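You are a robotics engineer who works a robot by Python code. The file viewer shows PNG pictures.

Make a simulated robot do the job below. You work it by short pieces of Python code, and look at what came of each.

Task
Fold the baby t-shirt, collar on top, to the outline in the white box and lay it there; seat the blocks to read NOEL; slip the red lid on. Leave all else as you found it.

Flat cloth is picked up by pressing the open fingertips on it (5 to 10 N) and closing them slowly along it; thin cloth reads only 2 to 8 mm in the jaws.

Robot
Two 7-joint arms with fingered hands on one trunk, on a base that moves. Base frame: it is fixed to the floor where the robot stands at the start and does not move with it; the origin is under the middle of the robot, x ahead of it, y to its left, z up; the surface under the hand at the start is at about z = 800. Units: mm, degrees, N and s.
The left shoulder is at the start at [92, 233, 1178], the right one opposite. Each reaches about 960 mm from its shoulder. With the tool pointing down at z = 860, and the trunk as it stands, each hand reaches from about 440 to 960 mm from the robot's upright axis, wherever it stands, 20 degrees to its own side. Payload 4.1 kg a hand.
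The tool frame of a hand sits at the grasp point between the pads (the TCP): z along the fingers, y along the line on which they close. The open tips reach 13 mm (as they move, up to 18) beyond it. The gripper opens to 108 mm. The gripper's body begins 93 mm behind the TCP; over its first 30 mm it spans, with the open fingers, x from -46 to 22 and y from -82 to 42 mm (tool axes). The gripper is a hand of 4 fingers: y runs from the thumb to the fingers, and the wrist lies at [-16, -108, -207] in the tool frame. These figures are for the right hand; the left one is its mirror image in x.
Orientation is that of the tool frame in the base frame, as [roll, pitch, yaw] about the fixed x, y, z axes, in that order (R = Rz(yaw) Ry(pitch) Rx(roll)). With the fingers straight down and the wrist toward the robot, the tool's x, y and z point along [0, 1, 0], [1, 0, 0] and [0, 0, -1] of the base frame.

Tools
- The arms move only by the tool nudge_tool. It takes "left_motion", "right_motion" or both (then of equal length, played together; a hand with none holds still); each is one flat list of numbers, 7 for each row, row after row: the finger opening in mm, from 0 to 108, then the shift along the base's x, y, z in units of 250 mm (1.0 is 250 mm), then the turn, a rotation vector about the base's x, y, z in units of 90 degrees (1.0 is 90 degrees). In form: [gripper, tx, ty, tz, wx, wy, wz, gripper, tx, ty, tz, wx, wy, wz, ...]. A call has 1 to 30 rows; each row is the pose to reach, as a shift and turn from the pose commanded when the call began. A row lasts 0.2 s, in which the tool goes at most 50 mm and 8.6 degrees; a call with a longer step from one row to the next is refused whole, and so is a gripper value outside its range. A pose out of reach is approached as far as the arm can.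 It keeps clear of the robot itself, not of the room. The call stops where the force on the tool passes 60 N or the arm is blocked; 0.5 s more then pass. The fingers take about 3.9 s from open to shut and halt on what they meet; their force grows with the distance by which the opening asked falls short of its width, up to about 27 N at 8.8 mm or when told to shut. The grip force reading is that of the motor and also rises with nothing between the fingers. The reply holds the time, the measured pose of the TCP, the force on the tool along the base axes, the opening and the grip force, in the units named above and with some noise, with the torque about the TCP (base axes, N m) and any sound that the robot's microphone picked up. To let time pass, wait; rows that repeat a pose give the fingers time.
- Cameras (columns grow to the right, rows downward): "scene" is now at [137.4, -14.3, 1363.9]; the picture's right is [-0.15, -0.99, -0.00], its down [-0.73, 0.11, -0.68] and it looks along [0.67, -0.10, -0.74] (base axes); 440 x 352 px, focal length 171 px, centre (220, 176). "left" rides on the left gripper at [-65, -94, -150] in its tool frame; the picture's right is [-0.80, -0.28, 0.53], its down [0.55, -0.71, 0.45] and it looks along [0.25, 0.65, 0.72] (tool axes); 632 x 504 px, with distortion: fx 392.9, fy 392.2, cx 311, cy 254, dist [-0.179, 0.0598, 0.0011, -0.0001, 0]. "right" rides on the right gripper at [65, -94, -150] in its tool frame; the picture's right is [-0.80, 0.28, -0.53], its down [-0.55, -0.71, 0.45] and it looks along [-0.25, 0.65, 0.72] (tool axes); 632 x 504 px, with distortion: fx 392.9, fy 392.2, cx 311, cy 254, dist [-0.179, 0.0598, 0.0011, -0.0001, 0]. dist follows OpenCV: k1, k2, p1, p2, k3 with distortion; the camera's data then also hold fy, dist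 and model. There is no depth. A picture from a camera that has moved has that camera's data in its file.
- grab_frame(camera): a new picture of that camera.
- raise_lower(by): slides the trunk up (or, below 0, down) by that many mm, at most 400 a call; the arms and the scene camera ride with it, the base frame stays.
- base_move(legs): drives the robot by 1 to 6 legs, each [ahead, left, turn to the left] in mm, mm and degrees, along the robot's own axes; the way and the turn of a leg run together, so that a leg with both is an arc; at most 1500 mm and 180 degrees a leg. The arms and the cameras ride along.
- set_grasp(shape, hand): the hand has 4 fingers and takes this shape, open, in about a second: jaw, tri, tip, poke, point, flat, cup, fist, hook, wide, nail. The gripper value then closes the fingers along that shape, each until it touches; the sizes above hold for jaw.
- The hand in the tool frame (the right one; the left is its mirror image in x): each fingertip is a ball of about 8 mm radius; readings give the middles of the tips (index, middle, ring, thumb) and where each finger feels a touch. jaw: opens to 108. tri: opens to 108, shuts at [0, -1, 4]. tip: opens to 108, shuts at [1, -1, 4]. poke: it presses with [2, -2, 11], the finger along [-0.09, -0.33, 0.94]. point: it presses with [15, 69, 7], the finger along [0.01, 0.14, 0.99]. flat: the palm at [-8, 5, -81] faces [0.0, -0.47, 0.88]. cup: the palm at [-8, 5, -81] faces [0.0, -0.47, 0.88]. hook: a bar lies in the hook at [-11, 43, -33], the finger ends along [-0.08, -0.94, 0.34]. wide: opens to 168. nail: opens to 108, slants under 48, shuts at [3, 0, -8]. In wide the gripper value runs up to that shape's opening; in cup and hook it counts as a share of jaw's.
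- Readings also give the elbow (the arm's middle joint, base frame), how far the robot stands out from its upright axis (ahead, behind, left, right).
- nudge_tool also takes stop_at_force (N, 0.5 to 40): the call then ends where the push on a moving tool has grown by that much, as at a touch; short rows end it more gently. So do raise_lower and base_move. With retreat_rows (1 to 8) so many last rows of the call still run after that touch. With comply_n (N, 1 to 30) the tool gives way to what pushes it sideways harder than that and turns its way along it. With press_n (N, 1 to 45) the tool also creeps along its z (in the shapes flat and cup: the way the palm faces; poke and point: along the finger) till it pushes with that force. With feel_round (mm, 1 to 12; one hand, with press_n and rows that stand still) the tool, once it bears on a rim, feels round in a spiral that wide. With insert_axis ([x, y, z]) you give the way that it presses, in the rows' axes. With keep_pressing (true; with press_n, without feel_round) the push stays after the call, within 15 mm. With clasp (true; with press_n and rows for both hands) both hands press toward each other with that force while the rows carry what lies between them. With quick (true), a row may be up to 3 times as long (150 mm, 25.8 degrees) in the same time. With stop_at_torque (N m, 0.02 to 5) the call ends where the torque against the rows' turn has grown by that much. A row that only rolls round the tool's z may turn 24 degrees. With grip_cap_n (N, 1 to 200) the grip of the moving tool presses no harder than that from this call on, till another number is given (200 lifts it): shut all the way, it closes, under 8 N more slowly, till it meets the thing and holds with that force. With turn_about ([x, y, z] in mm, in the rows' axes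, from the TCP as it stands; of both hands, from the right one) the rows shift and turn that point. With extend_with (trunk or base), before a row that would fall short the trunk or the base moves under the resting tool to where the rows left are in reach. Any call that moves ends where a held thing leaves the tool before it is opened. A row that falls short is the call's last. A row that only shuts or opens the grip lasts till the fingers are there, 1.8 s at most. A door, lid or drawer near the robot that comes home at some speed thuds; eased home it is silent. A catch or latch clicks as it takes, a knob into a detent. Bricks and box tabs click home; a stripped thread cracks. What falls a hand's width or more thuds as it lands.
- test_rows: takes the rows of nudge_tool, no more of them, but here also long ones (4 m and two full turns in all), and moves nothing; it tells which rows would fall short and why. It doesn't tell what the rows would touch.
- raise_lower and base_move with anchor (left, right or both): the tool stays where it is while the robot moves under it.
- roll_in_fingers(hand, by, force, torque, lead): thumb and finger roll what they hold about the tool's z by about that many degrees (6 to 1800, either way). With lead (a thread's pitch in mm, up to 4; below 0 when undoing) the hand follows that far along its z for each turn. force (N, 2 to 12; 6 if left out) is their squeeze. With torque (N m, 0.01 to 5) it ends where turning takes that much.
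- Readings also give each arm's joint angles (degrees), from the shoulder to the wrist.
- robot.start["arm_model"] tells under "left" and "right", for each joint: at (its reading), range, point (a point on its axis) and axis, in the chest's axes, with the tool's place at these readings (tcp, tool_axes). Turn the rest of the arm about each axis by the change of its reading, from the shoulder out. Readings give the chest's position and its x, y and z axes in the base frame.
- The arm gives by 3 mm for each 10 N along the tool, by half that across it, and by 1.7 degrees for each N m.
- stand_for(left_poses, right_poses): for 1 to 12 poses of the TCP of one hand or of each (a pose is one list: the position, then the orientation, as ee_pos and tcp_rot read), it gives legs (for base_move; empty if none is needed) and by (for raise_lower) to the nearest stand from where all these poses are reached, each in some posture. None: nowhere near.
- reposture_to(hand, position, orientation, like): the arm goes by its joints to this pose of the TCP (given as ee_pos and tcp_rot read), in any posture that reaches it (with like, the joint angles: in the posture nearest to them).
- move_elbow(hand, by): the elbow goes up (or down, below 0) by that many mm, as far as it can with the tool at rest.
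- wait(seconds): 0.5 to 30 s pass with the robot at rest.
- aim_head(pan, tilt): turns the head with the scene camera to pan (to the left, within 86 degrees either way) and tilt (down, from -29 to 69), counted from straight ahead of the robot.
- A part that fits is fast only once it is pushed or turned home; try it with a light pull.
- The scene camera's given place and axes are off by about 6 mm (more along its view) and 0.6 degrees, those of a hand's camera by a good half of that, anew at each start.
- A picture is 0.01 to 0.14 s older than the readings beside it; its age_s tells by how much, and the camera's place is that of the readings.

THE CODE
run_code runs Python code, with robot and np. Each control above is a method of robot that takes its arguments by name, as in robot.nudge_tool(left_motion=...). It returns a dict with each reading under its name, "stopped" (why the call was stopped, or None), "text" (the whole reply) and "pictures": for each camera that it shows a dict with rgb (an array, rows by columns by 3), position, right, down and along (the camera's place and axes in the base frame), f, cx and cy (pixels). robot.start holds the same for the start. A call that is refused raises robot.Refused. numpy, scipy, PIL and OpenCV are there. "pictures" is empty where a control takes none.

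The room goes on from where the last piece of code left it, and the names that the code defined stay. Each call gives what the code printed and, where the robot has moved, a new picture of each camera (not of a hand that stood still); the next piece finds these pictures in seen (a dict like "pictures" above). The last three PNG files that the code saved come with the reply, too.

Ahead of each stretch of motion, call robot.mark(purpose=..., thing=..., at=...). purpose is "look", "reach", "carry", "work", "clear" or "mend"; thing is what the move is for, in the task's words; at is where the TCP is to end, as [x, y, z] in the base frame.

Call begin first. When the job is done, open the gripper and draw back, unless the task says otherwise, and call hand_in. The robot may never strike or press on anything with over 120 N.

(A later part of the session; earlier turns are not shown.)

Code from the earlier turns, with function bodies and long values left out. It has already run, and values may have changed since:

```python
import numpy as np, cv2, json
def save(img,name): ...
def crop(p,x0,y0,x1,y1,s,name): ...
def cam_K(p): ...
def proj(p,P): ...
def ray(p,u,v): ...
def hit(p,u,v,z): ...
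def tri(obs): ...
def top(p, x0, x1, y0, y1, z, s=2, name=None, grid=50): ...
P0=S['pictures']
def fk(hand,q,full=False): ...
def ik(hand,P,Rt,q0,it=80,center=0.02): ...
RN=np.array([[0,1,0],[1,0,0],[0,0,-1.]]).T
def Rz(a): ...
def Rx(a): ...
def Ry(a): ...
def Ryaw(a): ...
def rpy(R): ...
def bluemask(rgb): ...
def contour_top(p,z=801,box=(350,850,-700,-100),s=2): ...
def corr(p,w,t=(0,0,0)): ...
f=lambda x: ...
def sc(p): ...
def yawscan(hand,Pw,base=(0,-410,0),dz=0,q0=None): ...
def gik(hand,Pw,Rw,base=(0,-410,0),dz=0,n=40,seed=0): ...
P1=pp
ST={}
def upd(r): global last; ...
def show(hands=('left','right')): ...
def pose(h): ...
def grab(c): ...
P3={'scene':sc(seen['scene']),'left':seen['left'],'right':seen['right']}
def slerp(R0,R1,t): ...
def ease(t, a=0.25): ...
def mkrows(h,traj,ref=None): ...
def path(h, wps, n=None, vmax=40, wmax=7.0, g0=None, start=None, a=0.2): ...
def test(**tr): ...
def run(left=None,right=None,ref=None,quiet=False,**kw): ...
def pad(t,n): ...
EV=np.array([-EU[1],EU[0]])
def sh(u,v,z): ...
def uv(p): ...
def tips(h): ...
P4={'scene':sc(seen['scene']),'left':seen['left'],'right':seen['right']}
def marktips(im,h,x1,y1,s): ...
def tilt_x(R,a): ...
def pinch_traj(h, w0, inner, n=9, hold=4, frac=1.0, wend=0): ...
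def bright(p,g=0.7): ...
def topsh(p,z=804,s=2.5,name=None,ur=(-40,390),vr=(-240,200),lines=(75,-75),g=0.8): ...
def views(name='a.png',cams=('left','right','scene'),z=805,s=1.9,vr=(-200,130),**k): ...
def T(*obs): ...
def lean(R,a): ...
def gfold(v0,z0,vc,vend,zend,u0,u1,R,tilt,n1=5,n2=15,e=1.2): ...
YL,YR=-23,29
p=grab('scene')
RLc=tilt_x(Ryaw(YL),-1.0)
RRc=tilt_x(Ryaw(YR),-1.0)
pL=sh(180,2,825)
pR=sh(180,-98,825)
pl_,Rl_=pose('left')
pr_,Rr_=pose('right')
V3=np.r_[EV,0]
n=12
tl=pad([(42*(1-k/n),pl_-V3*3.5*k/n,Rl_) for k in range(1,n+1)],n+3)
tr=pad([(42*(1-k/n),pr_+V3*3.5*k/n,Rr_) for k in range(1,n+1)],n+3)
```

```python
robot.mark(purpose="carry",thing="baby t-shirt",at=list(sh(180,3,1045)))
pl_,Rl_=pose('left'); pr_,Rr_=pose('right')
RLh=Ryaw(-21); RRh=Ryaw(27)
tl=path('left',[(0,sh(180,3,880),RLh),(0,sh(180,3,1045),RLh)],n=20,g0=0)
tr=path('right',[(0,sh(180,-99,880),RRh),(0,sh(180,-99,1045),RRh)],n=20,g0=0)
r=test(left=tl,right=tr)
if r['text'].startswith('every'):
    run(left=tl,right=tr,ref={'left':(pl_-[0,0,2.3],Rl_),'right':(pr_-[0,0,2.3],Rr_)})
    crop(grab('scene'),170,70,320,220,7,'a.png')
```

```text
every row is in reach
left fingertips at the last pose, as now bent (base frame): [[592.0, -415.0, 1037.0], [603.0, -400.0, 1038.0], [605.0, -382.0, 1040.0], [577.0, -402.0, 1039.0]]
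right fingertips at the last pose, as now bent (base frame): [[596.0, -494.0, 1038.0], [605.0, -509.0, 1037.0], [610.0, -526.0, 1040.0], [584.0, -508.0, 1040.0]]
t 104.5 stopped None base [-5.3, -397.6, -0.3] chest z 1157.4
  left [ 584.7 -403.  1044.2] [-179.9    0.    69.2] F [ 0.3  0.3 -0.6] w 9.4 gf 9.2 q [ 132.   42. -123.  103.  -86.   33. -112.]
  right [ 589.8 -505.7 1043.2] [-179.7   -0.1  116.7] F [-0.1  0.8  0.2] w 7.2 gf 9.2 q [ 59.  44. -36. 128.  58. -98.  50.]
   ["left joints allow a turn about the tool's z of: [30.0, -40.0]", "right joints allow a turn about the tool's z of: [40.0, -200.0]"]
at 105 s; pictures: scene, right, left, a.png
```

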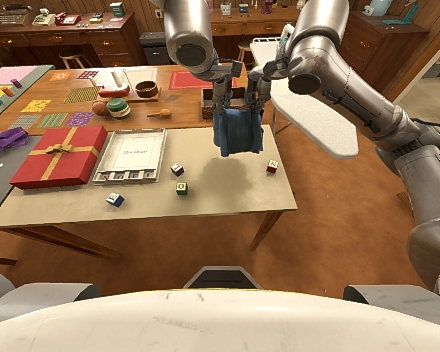

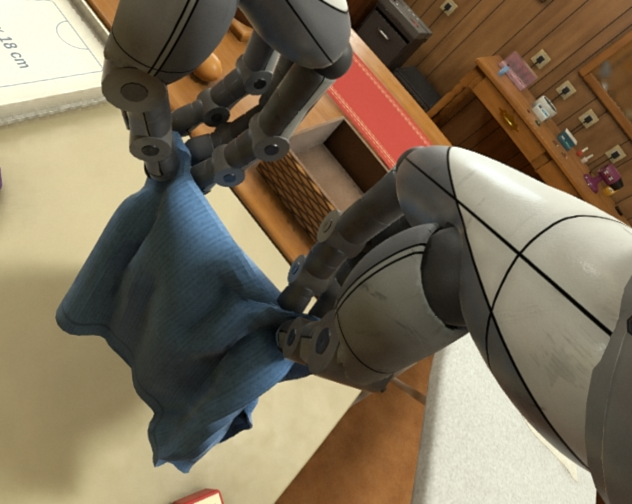

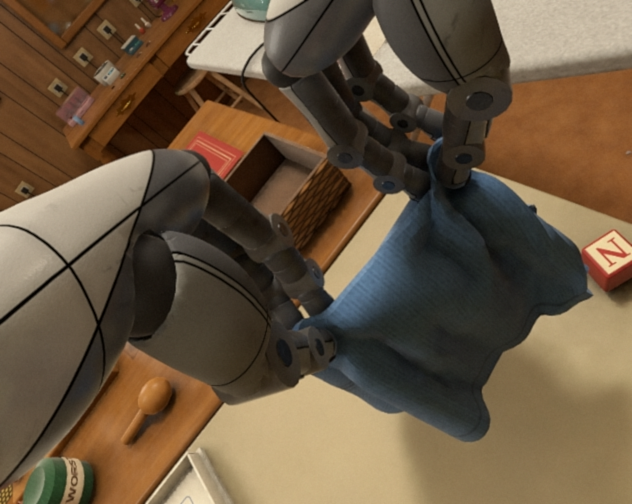

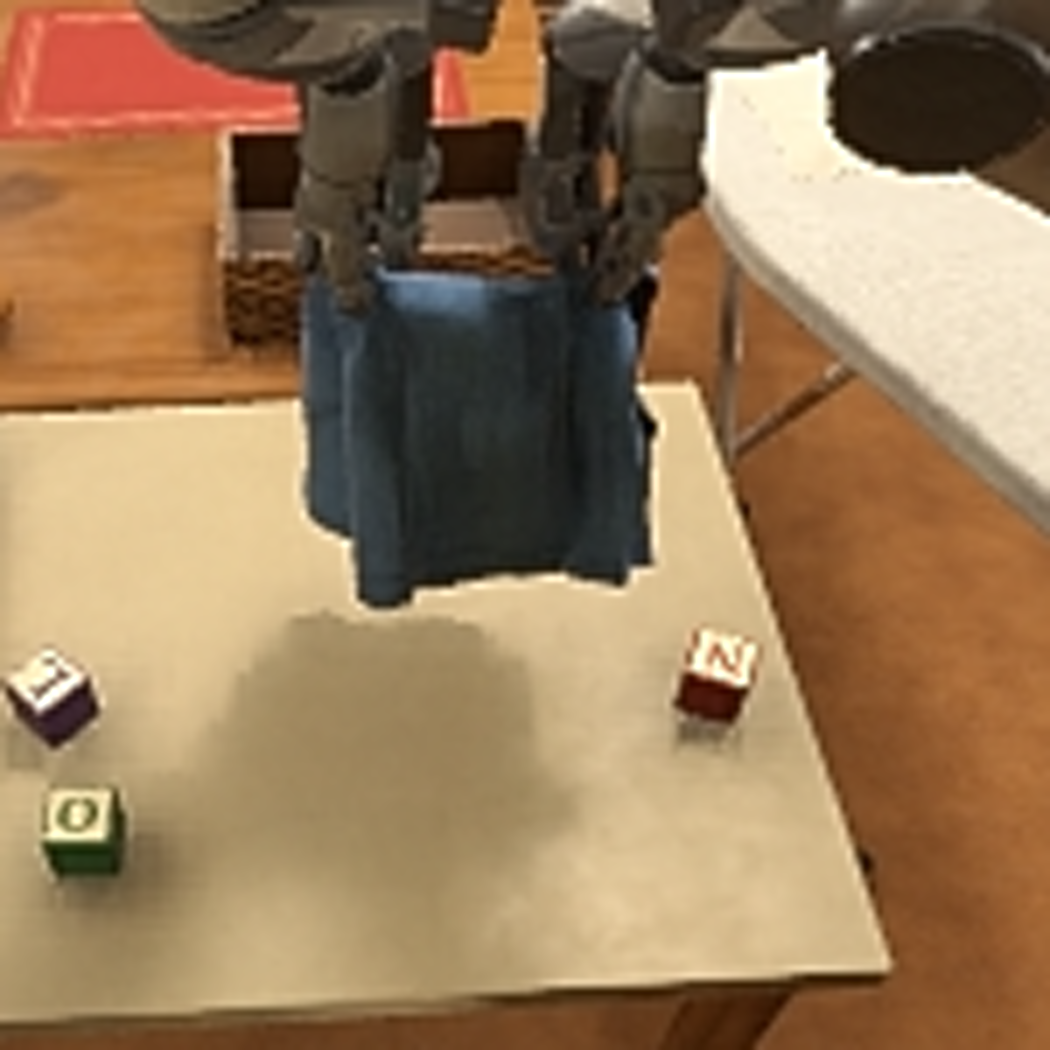

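```python
P9={'scene':sc(seen['scene']),'left':seen['left'],'right':seen['right']}
T((P9['left'],484,432),(P9['right'],58,318),(P9['scene'],170+385/7-.5,70+605/7-.5))
T((P9['left'],591,294),(P9['right'],186,472))
T((P9['left'],500,355),(P9['right'],133,368),(P9['scene'],170+490/7-.5,70+575/7-.5))
T((P9['left'],535,208),(P9['right'],250,425),(P9['scene'],170+655/7-.5,70+425/7-.5))
save(np.hstack([top(P0['left'],450,800,-170,130,803,2.2,None),top(P4['right'],450,800,-170,130,803,2.2,None)]),'a.png')
save(np.hstack([top(P3['left'],450,800,-170,130,803,2.2,None),top(sc(P1),450,800,-170,130,803,2.2,None)]),'b.png')
crop(P4['right'],100,0,430,260,4.5,'c.png')
```

```text
[118.5   0.1 904.3] [ 523.9 -409.5  904.3] [3.0, 3.0, 1.2]
[ 127.2 -139.4  862.5] [ 540.  -548.3  862.5] [6.7, 6.7]
[143.6 -54.2 893.1] [ 551.8 -462.4  893.1] [0.9, 0.5, 1.4]
[ 152.7 -126.1  979.3] [ 564.8 -533.6  979.3] [1.7, 1.3, 0.9]
at 105 s; pictures: a.png, b.png, c.png
```

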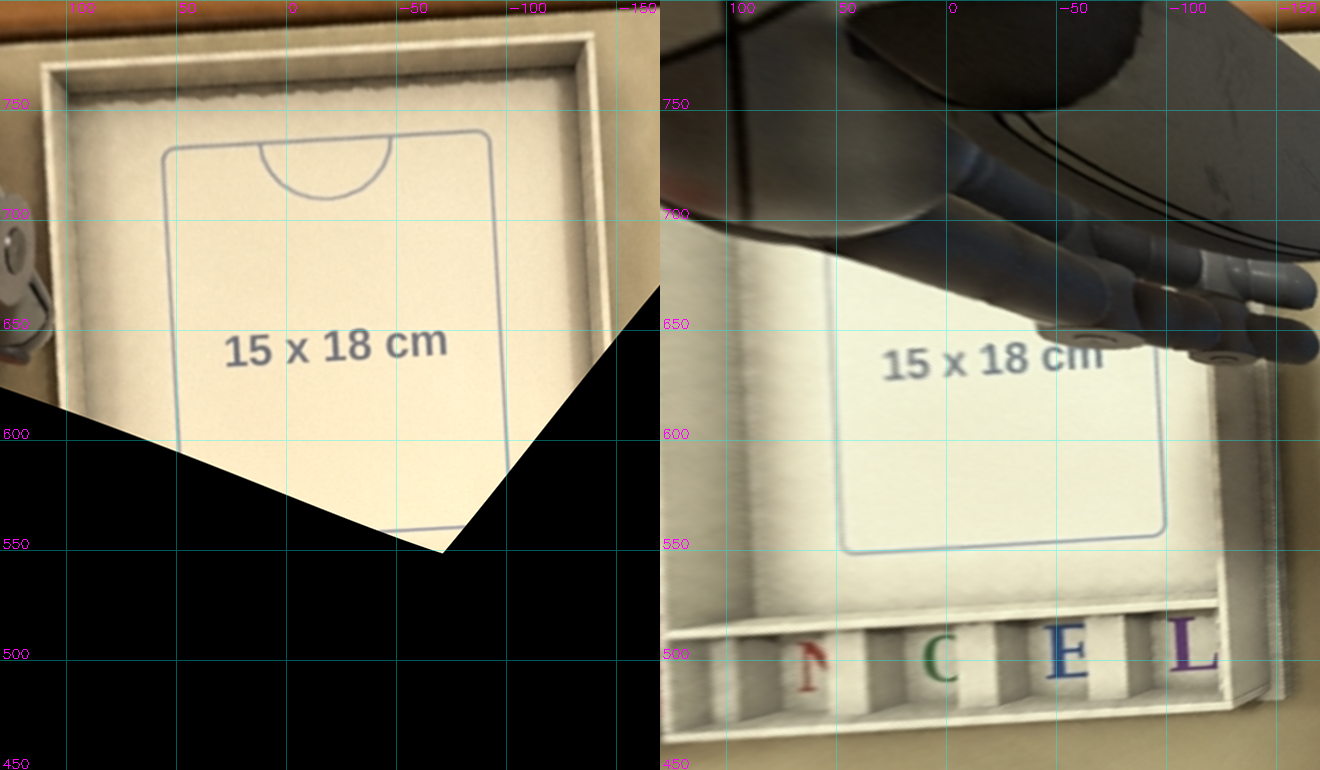

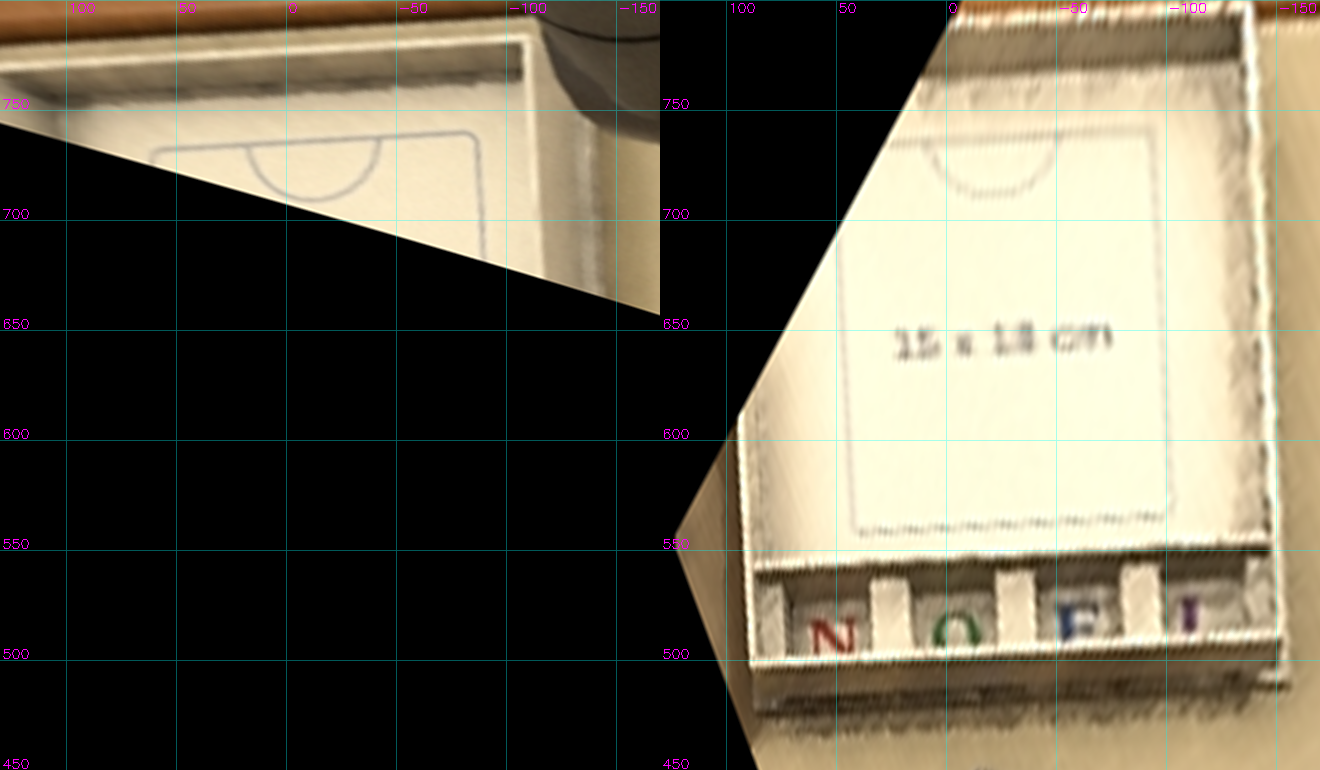

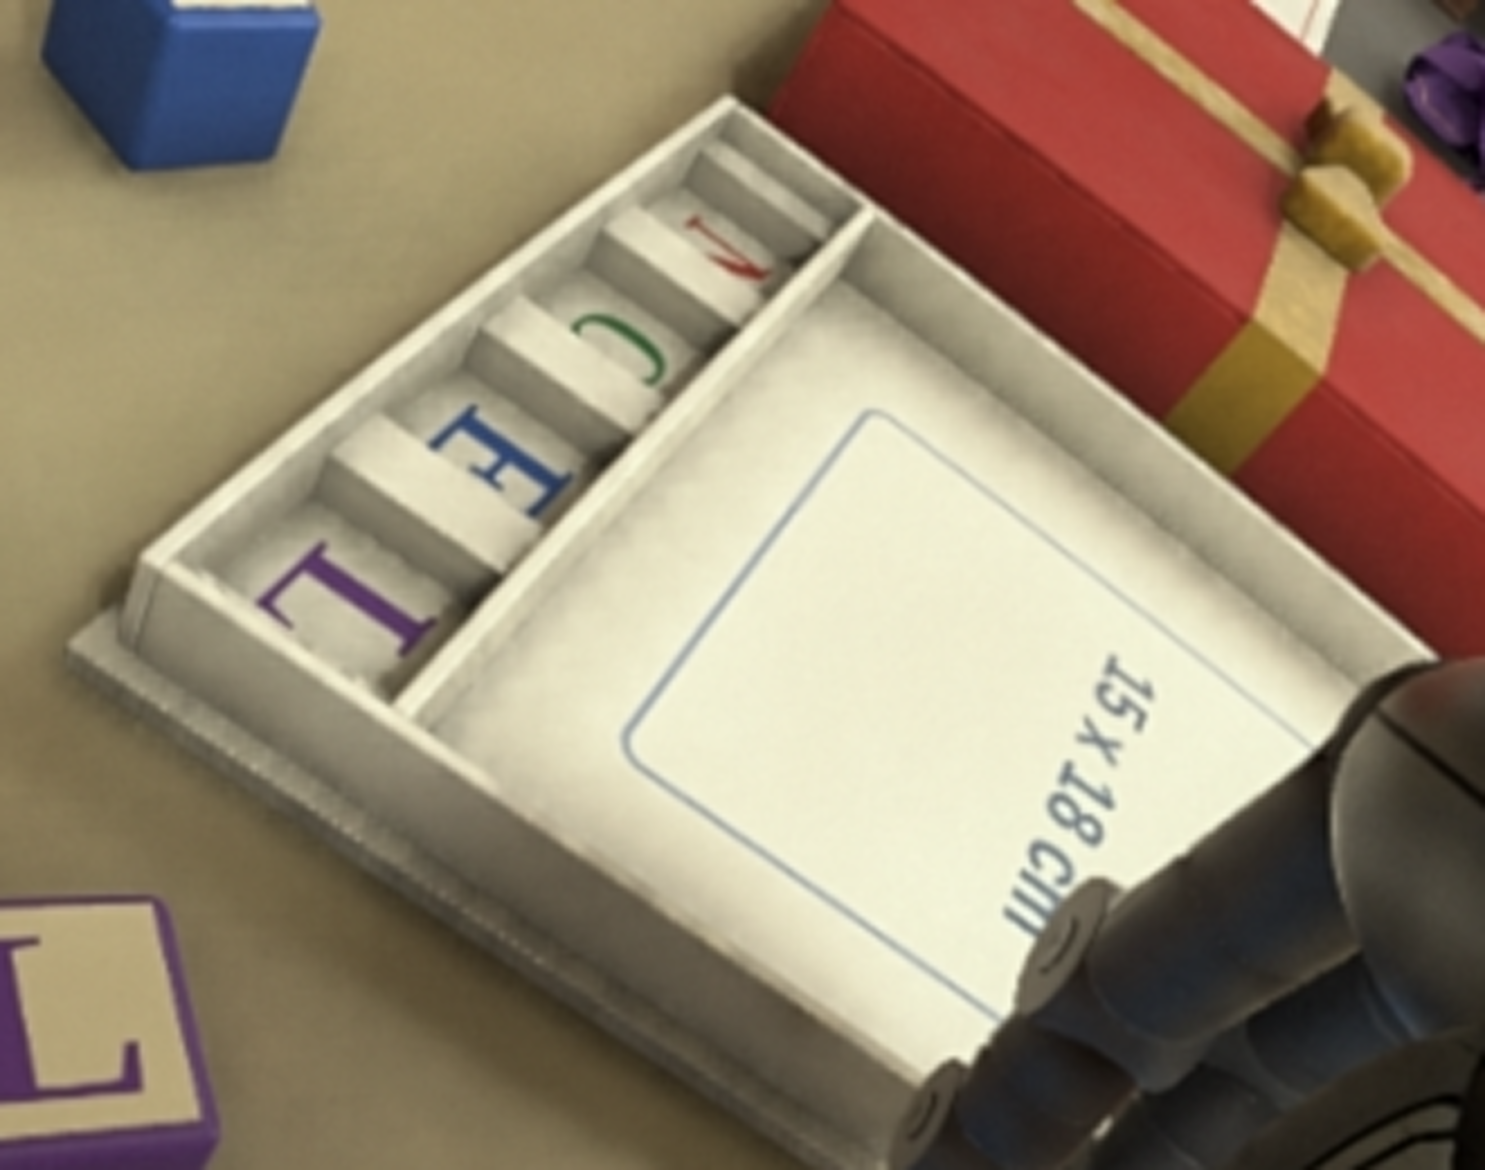

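```python
robot.mark(purpose="carry",thing="baby t-shirt",at=[585,-3,1044])
upd(robot.base_move(legs=[[0,400,0]])); show()
crop(grab('scene'),120,70,320,220,6,'a.png')
```

```text
t 108.0 stopped None base [-2.0, 5.9, -0.2] chest z 1157.4
  left [ 587.6    1.4 1044.3] [-179.9    0.    69.3] F [0.7 0.1 1.8] w 9.4 gf 8.8 q [ 132.   42. -123.  103.  -86.   33. -112.]
  right [ 593.  -100.5 1043.4] [-179.7   -0.1  116.8] F [ 0.6 -0.4 -0.6] w 7.2 gf 8.9 q [ 59.  44. -36. 128.  58. -98.  50.]
at 108 s; pictures: scene, right, left, a.png
```

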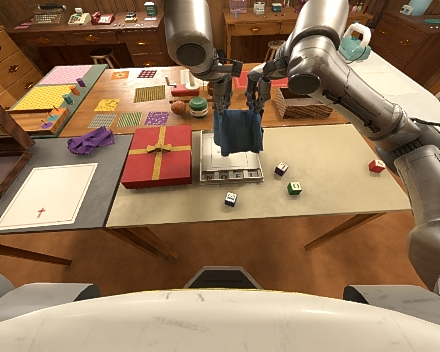

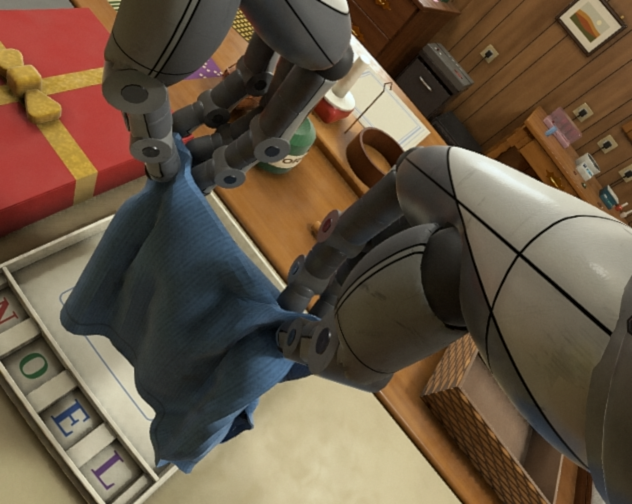

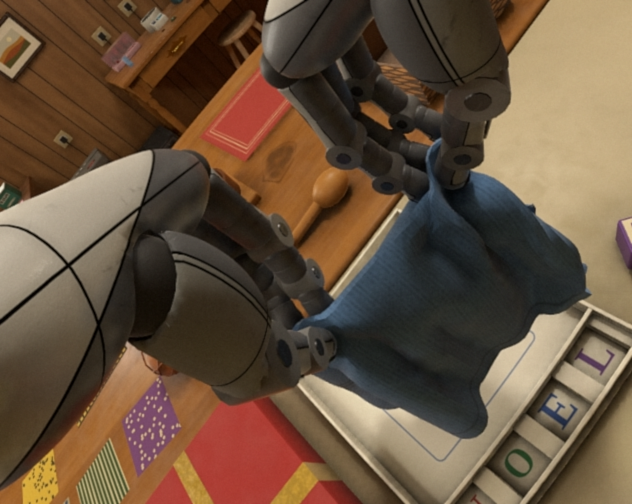

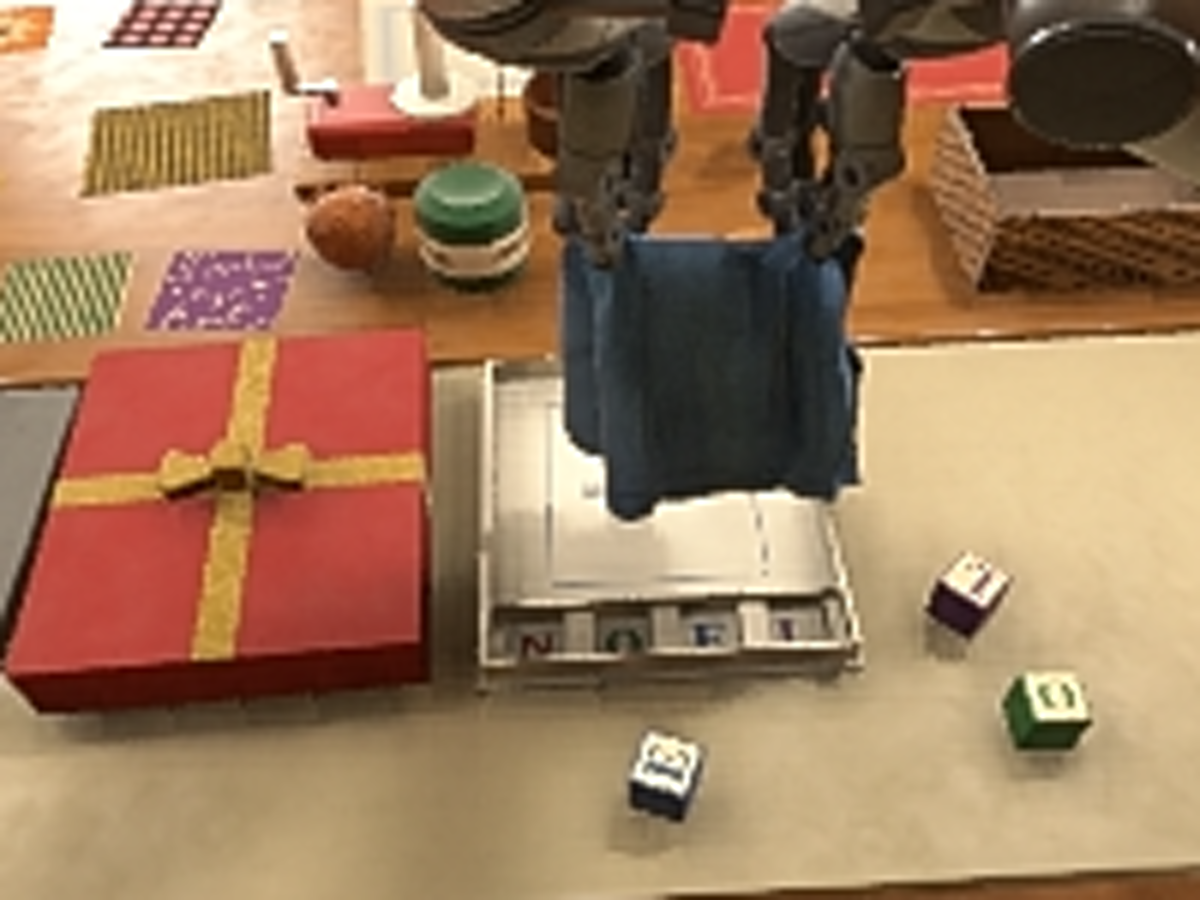

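```python
P10={'scene':sc(seen['scene']),'left':seen['left'],'right':seen['right']}
TH=3.0; O=np.array([646.5,-22.5]); EU=np.array([np.cos(np.radians(TH)),np.sin(np.radians(TH))]); EV=np.array([-EU[1],EU[0]])
def Rtwo(side,yaw,roll,tilt):
    s=1 if side=='left' else -1
    return Rz(TH)@Ry(-tilt)@Rx(-s*roll)@Rz(-s*yaw)@RN
for sd in('left','right'): print(sd,Rtwo(sd,14,5,35)@np.array([-65 if sd=='left' else 65,-94,-150]),Rtwo(sd,14,5,35)[:,2])
tl=path('left',[(0,sh(125,54,1040),Rtwo('left',14,5,35))],n=16,g0=0)
tr=path('right',[(0,sh(125,-54,1040),Rtwo('right',14,5,35))],n=16,g0=0)
r=test(left=tl+[(0,sh(20,54,940),Rtwo('left',14,5,35)),(0,sh(-82,54,835),Rtwo('left',14,5,22))],right=tr+[(0,sh(20,-54,940),Rtwo('right',14,5,35)),(0,sh(-82,-54,835),Rtwo('right',14,5,22))])
if r['text'].startswith('every'):
    robot.mark(purpose="carry",thing="baby t-shirt",at=list(sh(-82,54,835)))
    run(left=tl,right=tr)
    crop(grab('scene'),160,60,300,200,7,'a.png')
```

```text
left [-173.7  -36.2   64. ] [ 0.6 -0.1 -0.8]
right [-176.5   17.9   64. ] [ 0.6  0.1 -0.8]
every row is in reach
left fingertips at the last pose, as now bent (base frame): [[570.0, 16.0, 835.0], [577.0, 34.0, 836.0], [574.0, 52.0, 837.0], [555.0, 28.0, 830.0]]
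right fingertips at the last pose, as now bent (base frame): [[573.0, -69.0, 836.0], [581.0, -87.0, 836.0], [581.0, -105.0, 838.0], [561.0, -82.0, 830.0]]
t 112.7 stopped None base [-2.1, 5.9, -0.2] chest z 1157.4
  left [ 768.6   37.8 1039.4] [145.   -3.9  78.6] F [-0.4 -1.4 -0.1] w 7.2 gf 9.1 q [ 118.   38. -117.   98. -152.   50.  -64.]
  right [ 774.2  -69.7 1039.5] [144.8   4.  107.2] F [-1.3  1.7  0.9] w 7.2 gf 8.6 q [ 52.  33. -42. 106.  10. -63.  48.]
   ["left joints allow a turn about the tool's z of: [120.0, -50.0]", "right joints allow a turn about the tool's z of: [30.0, -210.0]"]
at 113 s; pictures: scene, right, left, a.png
```

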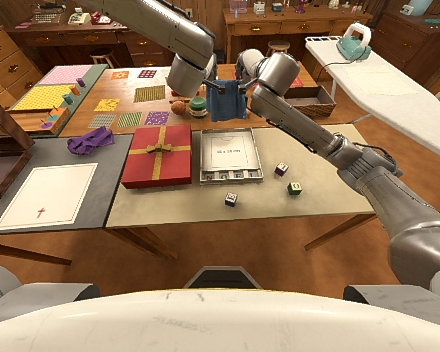

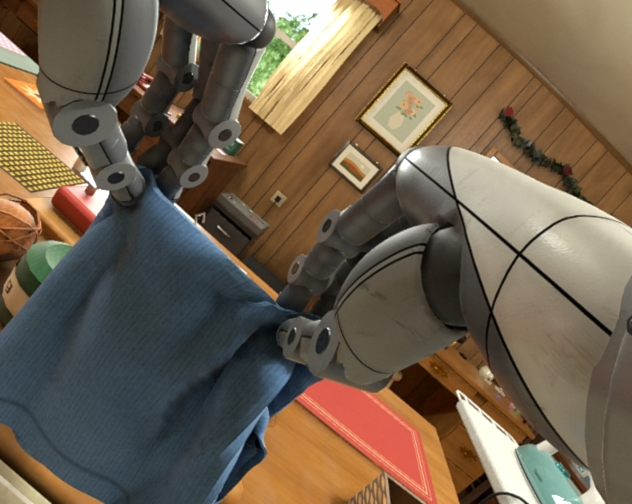

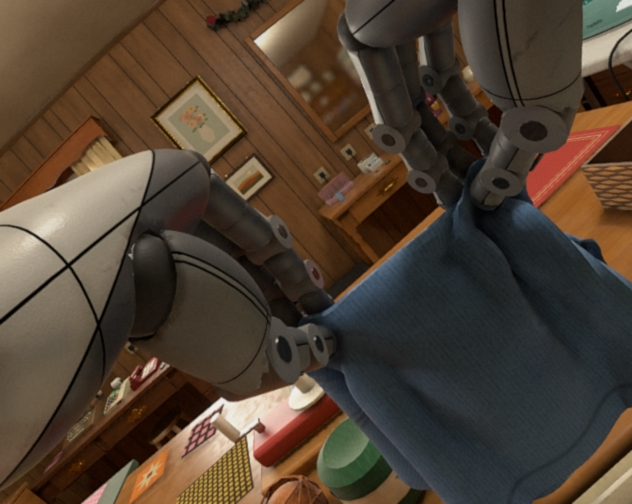

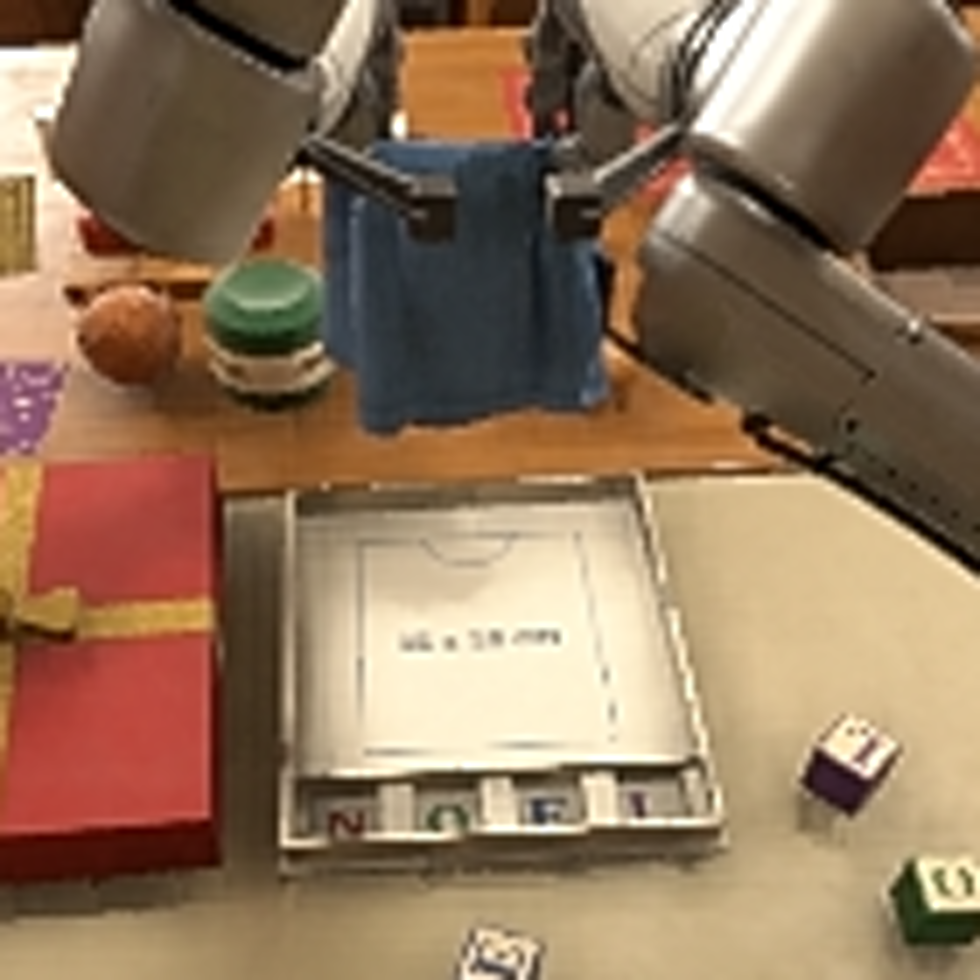

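```python
P11={'scene':sc(seen['scene']),'left':seen['left'],'right':seen['right']}
def on_sphere(p,u,v,L,ridge_a,ridge_z):
    c,r=ray(p,u,v); out=[]
    ts=np.linspace(100,1200,2200); X=c+ts[:,None]*r; A=(X[:,:2]-O)@EU
    d=np.hypot(A-ridge_a,X[:,2]-ridge_z)-L
    for i in np.where(d[:-1]*d[1:]<0)[0]: out.append(np.r_[uv(X[i]),X[i,2]].round())
    return out
for u,v in [(375,435),(450,422),(535,410),(600,405),(330,350)]:
    print(u,v,on_sphere(P11['scene'],160+u/7-.5,60+v/7-.5,155,125,1038))
for c,u,v in [('left',560,478),('left',612,425),('right',20,440),('right',80,490)]:
    print(c,on_sphere(P11[c],u,v,155,125,1038))
T((P11['left'],625,408),(P11['scene'],160+535/7-.5,60+408/7-.5))
T((P11['right'],8,425),(P11['scene'],160+405/7-.5,60+421/7-.5))
```

```text
375 435 [array([-11.,  58., 964.]), array([ 87.,  58., 888.])]
450 422 [array([-16.,  20., 973.]), array([100.,  12., 885.])]
535 410 [array([-19., -21., 980.]), array([109., -41., 884.])]
600 405 [array([-20., -53., 982.]), array([111., -81., 884.])]
330 350 [array([ -30.,   75., 1025.]), array([170.,  84., 890.])]
left [array([102.,  10., 885.])]
left [array([105., -32., 884.])]
right [array([103.,  23., 885.])]
right [array([105., -21., 884.])]
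[101.2 -40.6 891.9] [749.7 -57.7 891.9] [1.3, 1.3]
[112.4  37.8 876.2] [756.8  21.1 876.2] [1.9, 1.9]
at 113 s; pictures: none, as the robot has not moved
```

```python
T((P0['left'],373,212),(P0['right'],55,0)) if False else None
T((P0['left'],439,160),(P0['right'],117,20),(P10['left'],330,187))
print(uv(hit(P0['left'],373,212,808)),uv(hit(P0['left'],278,296,800)))
wp=[(166,1020,35),(162,978,35),(140,964,35),(100,952,35),(55,930,33),(10,900,30),(-35,868,26),(-68,846,23)]
tl=path('left',[(0,sh(a,54,z),Rtwo('left',14,5,t)) for a,z,t in wp],n=30,g0=0,a=0.1)
tr=path('right',[(0,sh(a,-54,z),Rtwo('right',14,5,t)) for a,z,t in wp],n=30,g0=0,a=0.1)
r=test(left=tl,right=tr)
print([np.r_[uv(t[1])[0],t[1][2]].round().tolist() for t in tl])
```

```text
[ 237.8 -103.8  822.6] [ 889.4 -113.7  822.6] [0.6, 2.3, 1.6]
[248.3  -9.2] [237.3 148.6]
every row is in reach
left fingertips at the last pose, as now bent (base frame): [[584.0, 18.0, 846.0], [589.0, 34.0, 848.0], [587.0, 53.0, 848.0], [570.0, 28.0, 841.0]]
right fingertips at the last pose, as now bent (base frame): [[589.0, -69.0, 847.0], [595.0, -86.0, 847.0], [594.0, -105.0, 849.0], [576.0, -80.0, 843.0]]
[[128.0, 1039.0], [137.0, 1038.0], [150.0, 1034.0], [162.0, 1027.0], [166.0, 1020.0], [166.0, 1008.0], [164.0, 993.0], [162.0, 980.0], [155.0, 971.0], [142.0, 965.0], [130.0, 960.0], [117.0, 957.0], [104.0, 953.0], [92.0, 949.0], [80.0, 943.0], [68.0, 937.0], [57.0, 931.0], [45.0, 924.0], [35.0, 917.0], [24.0, 910.0], [13.0, 902.0], [2.0, 895.0], [-9.0, 887.0], [-19.0, 879.0], [-30.0, 872.0], [-41.0, 864.0], [-52.0, 857.0], [-61.0, 851.0], [-66.0, 847.0], [-68.0, 846.0]]
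at 114 s; pictures: scene
```

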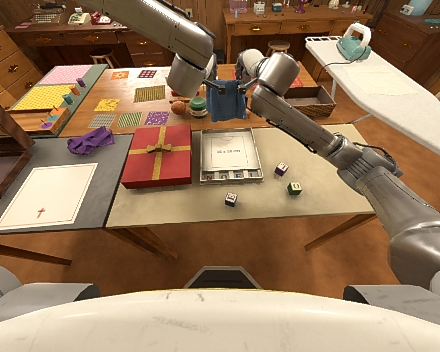

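```python
wp=[(160,7,1020,35),(158,7,978,35),(138,5,964,35),(100,2,952,35),(55,0,930,33)]
tl=path('left',[(0,sh(a,54+b,z),Rtwo('left',14,5,t)) for a,b,z,t in wp],n=18,g0=0,a=0.12)
tr=path('right',[(0,sh(a,-54+b,z),Rtwo('right',14,5,t)) for a,b,z,t in wp],n=18,g0=0,a=0.12)
run(left=tl,right=tr)
crop(grab('scene'),160,70,300,210,7,'a.png')
```

```text
t 117.9 stopped None base [-2.0, 5.9, -0.2] chest z 1157.0
  left [698.6  34.3 929.7] [146.5  -3.6  78.5] F [-0.5 -1.5  0.2] w 6.8 gf 9.2 q [ 108.   35. -116.  110. -163.   66.  -56.]
  right [704.4 -73.2 930.5] [146.8   3.4 107.3] F [-0.6  0.6  1. ] w 7.2 gf 8.6 q [ 37.  32. -46. 113.  -2. -62.  52.]
   ["left joints allow a turn about the tool's z of: [0.0, -340.0]", "right joints allow a turn about the tool's z of: [30.0, -70.0]"]
at 118 s; pictures: scene, right, left, a.png
```

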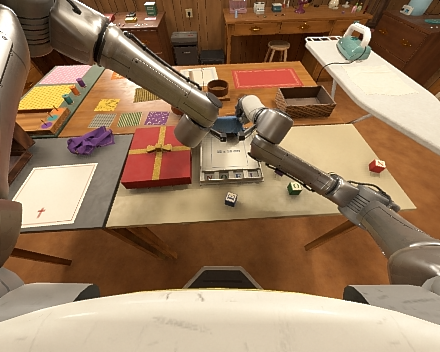

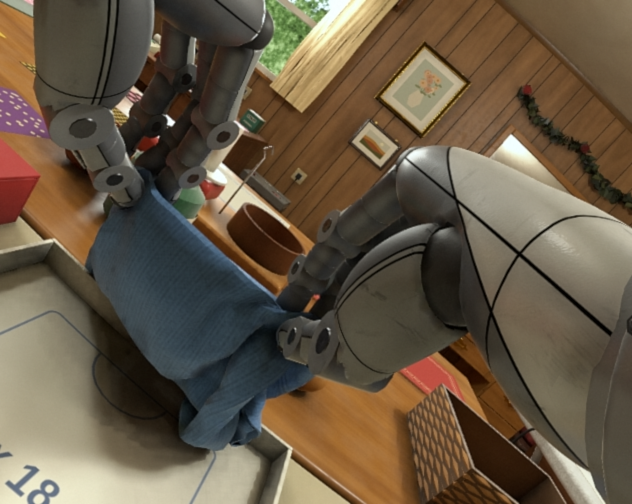

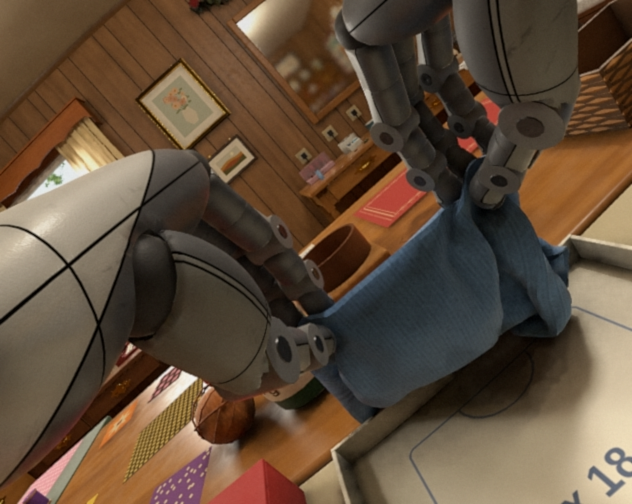

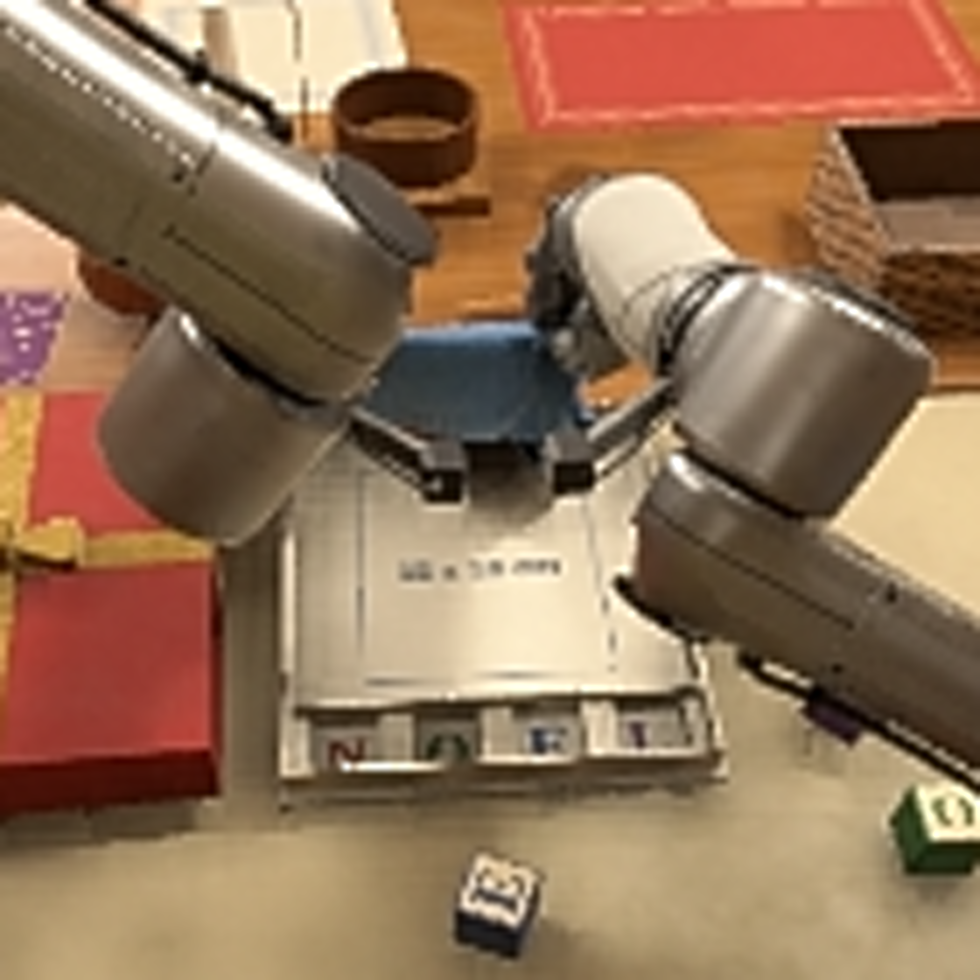

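```python
wp=[(5,0,908,31),(-38,0,878,28),(-68,0,852,25)]
tl=path('left',[(0,sh(a,54+b,z),Rtwo('left',14,5,t)) for a,b,z,t in wp],n=14,g0=0,a=0.15)
tr=path('right',[(0,sh(a,-54+b,z),Rtwo('right',14,5,t)) for a,b,z,t in wp],n=14,g0=0,a=0.15)
r=test(left=tl,right=tr)
run(left=tl,right=tr)
views(s=2.2,vr=(-125,125),ur=(-170,170),z=815)
```

```text
every row is in reach
left fingertips at the last pose, as now bent (base frame): [[584.0, 18.0, 853.0], [589.0, 34.0, 855.0], [587.0, 53.0, 855.0], [570.0, 28.0, 848.0]]
right fingertips at the last pose, as now bent (base frame): [[589.0, -69.0, 852.0], [595.0, -87.0, 853.0], [594.0, -105.0, 855.0], [576.0, -80.0, 848.0]]
t 121.3 stopped None base [-2.0, 5.9, -0.2] chest z 1156.8
  left [575.2  28.4 852.6] [154.7  -1.7  78.3] F [-0.8 -0.4  0.1] w 6.8 gf 8.5 q [ 102.   30. -115.  123. -161.   80.  -51.]
  right [581.2 -80.3 852.1] [154.4   1.4 108. ] F [-0.3  1.3  1.5] w 7.2 gf 8.9 q [ 23.  34. -50. 127.  -8. -69.  53.]
   ["left joints allow a turn about the tool's z of: [0.0, -330.0]", "right joints allow a turn about the tool's z of: [30.0, -220.0]"]
at 121 s; pictures: scene, right, left, a.png
```

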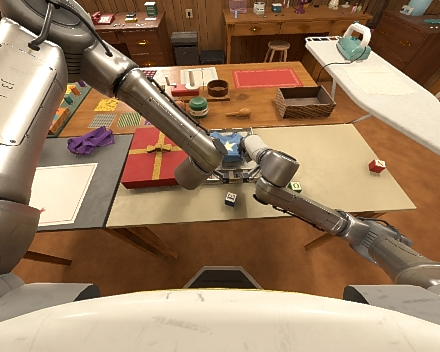

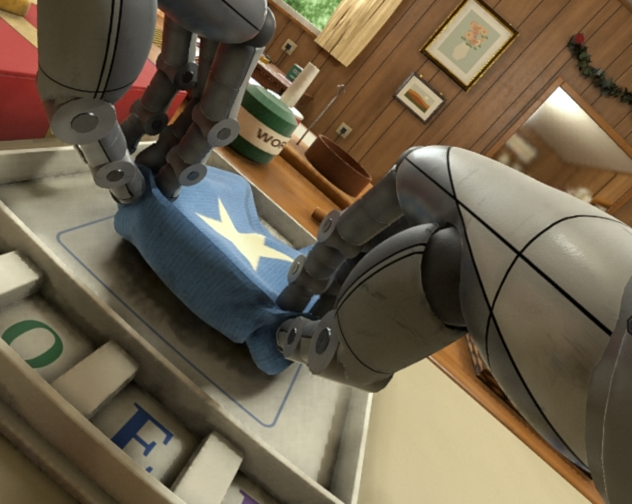

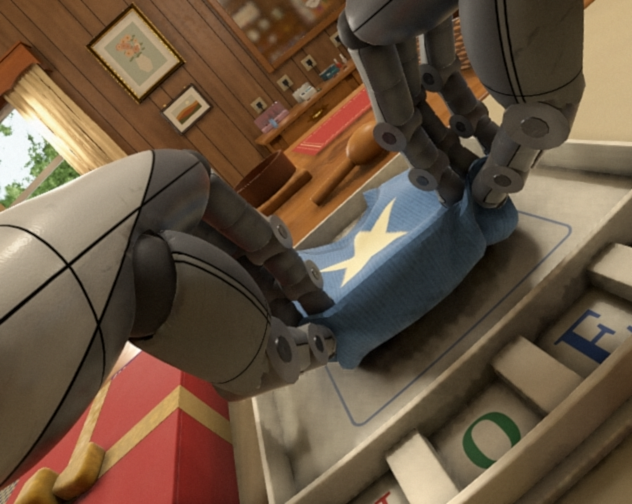

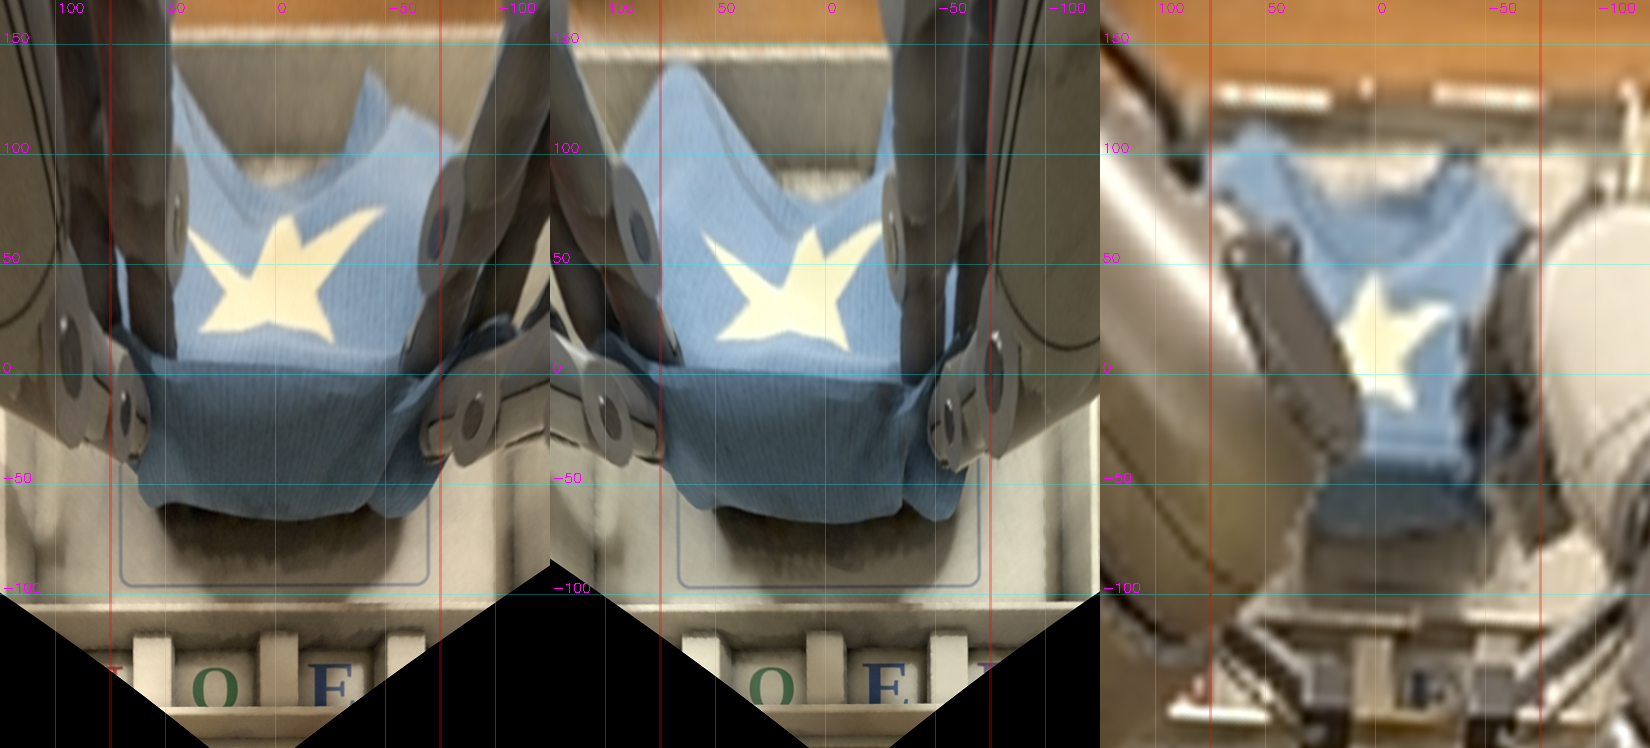

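```python
P12={'scene':sc(seen['scene']),'left':seen['left'],'right':seen['right']}
def intool(h,X): p,R=pose(h); return R.T@(X-p)
for o in [((P12['left'],319,344),(P12['right'],119,181)),((P12['left'],283,349),(P12['right'],86,123))]:
    X,e=tri(o); print('thumb hub',intool('left',X),e)
crop(bright(P12['left']),290,150,590,440,4,'a.png'); crop(bright(P12['right']),40,140,340,440,4,'b.png')
```

```text
thumb hub [ -3.4 -13.7 -10.1] [0.7, 0.7]
thumb hub [ -7.9 -31.3 -50.3] [0.5, 0.5]
at 121 s; pictures: a.png, b.png
```

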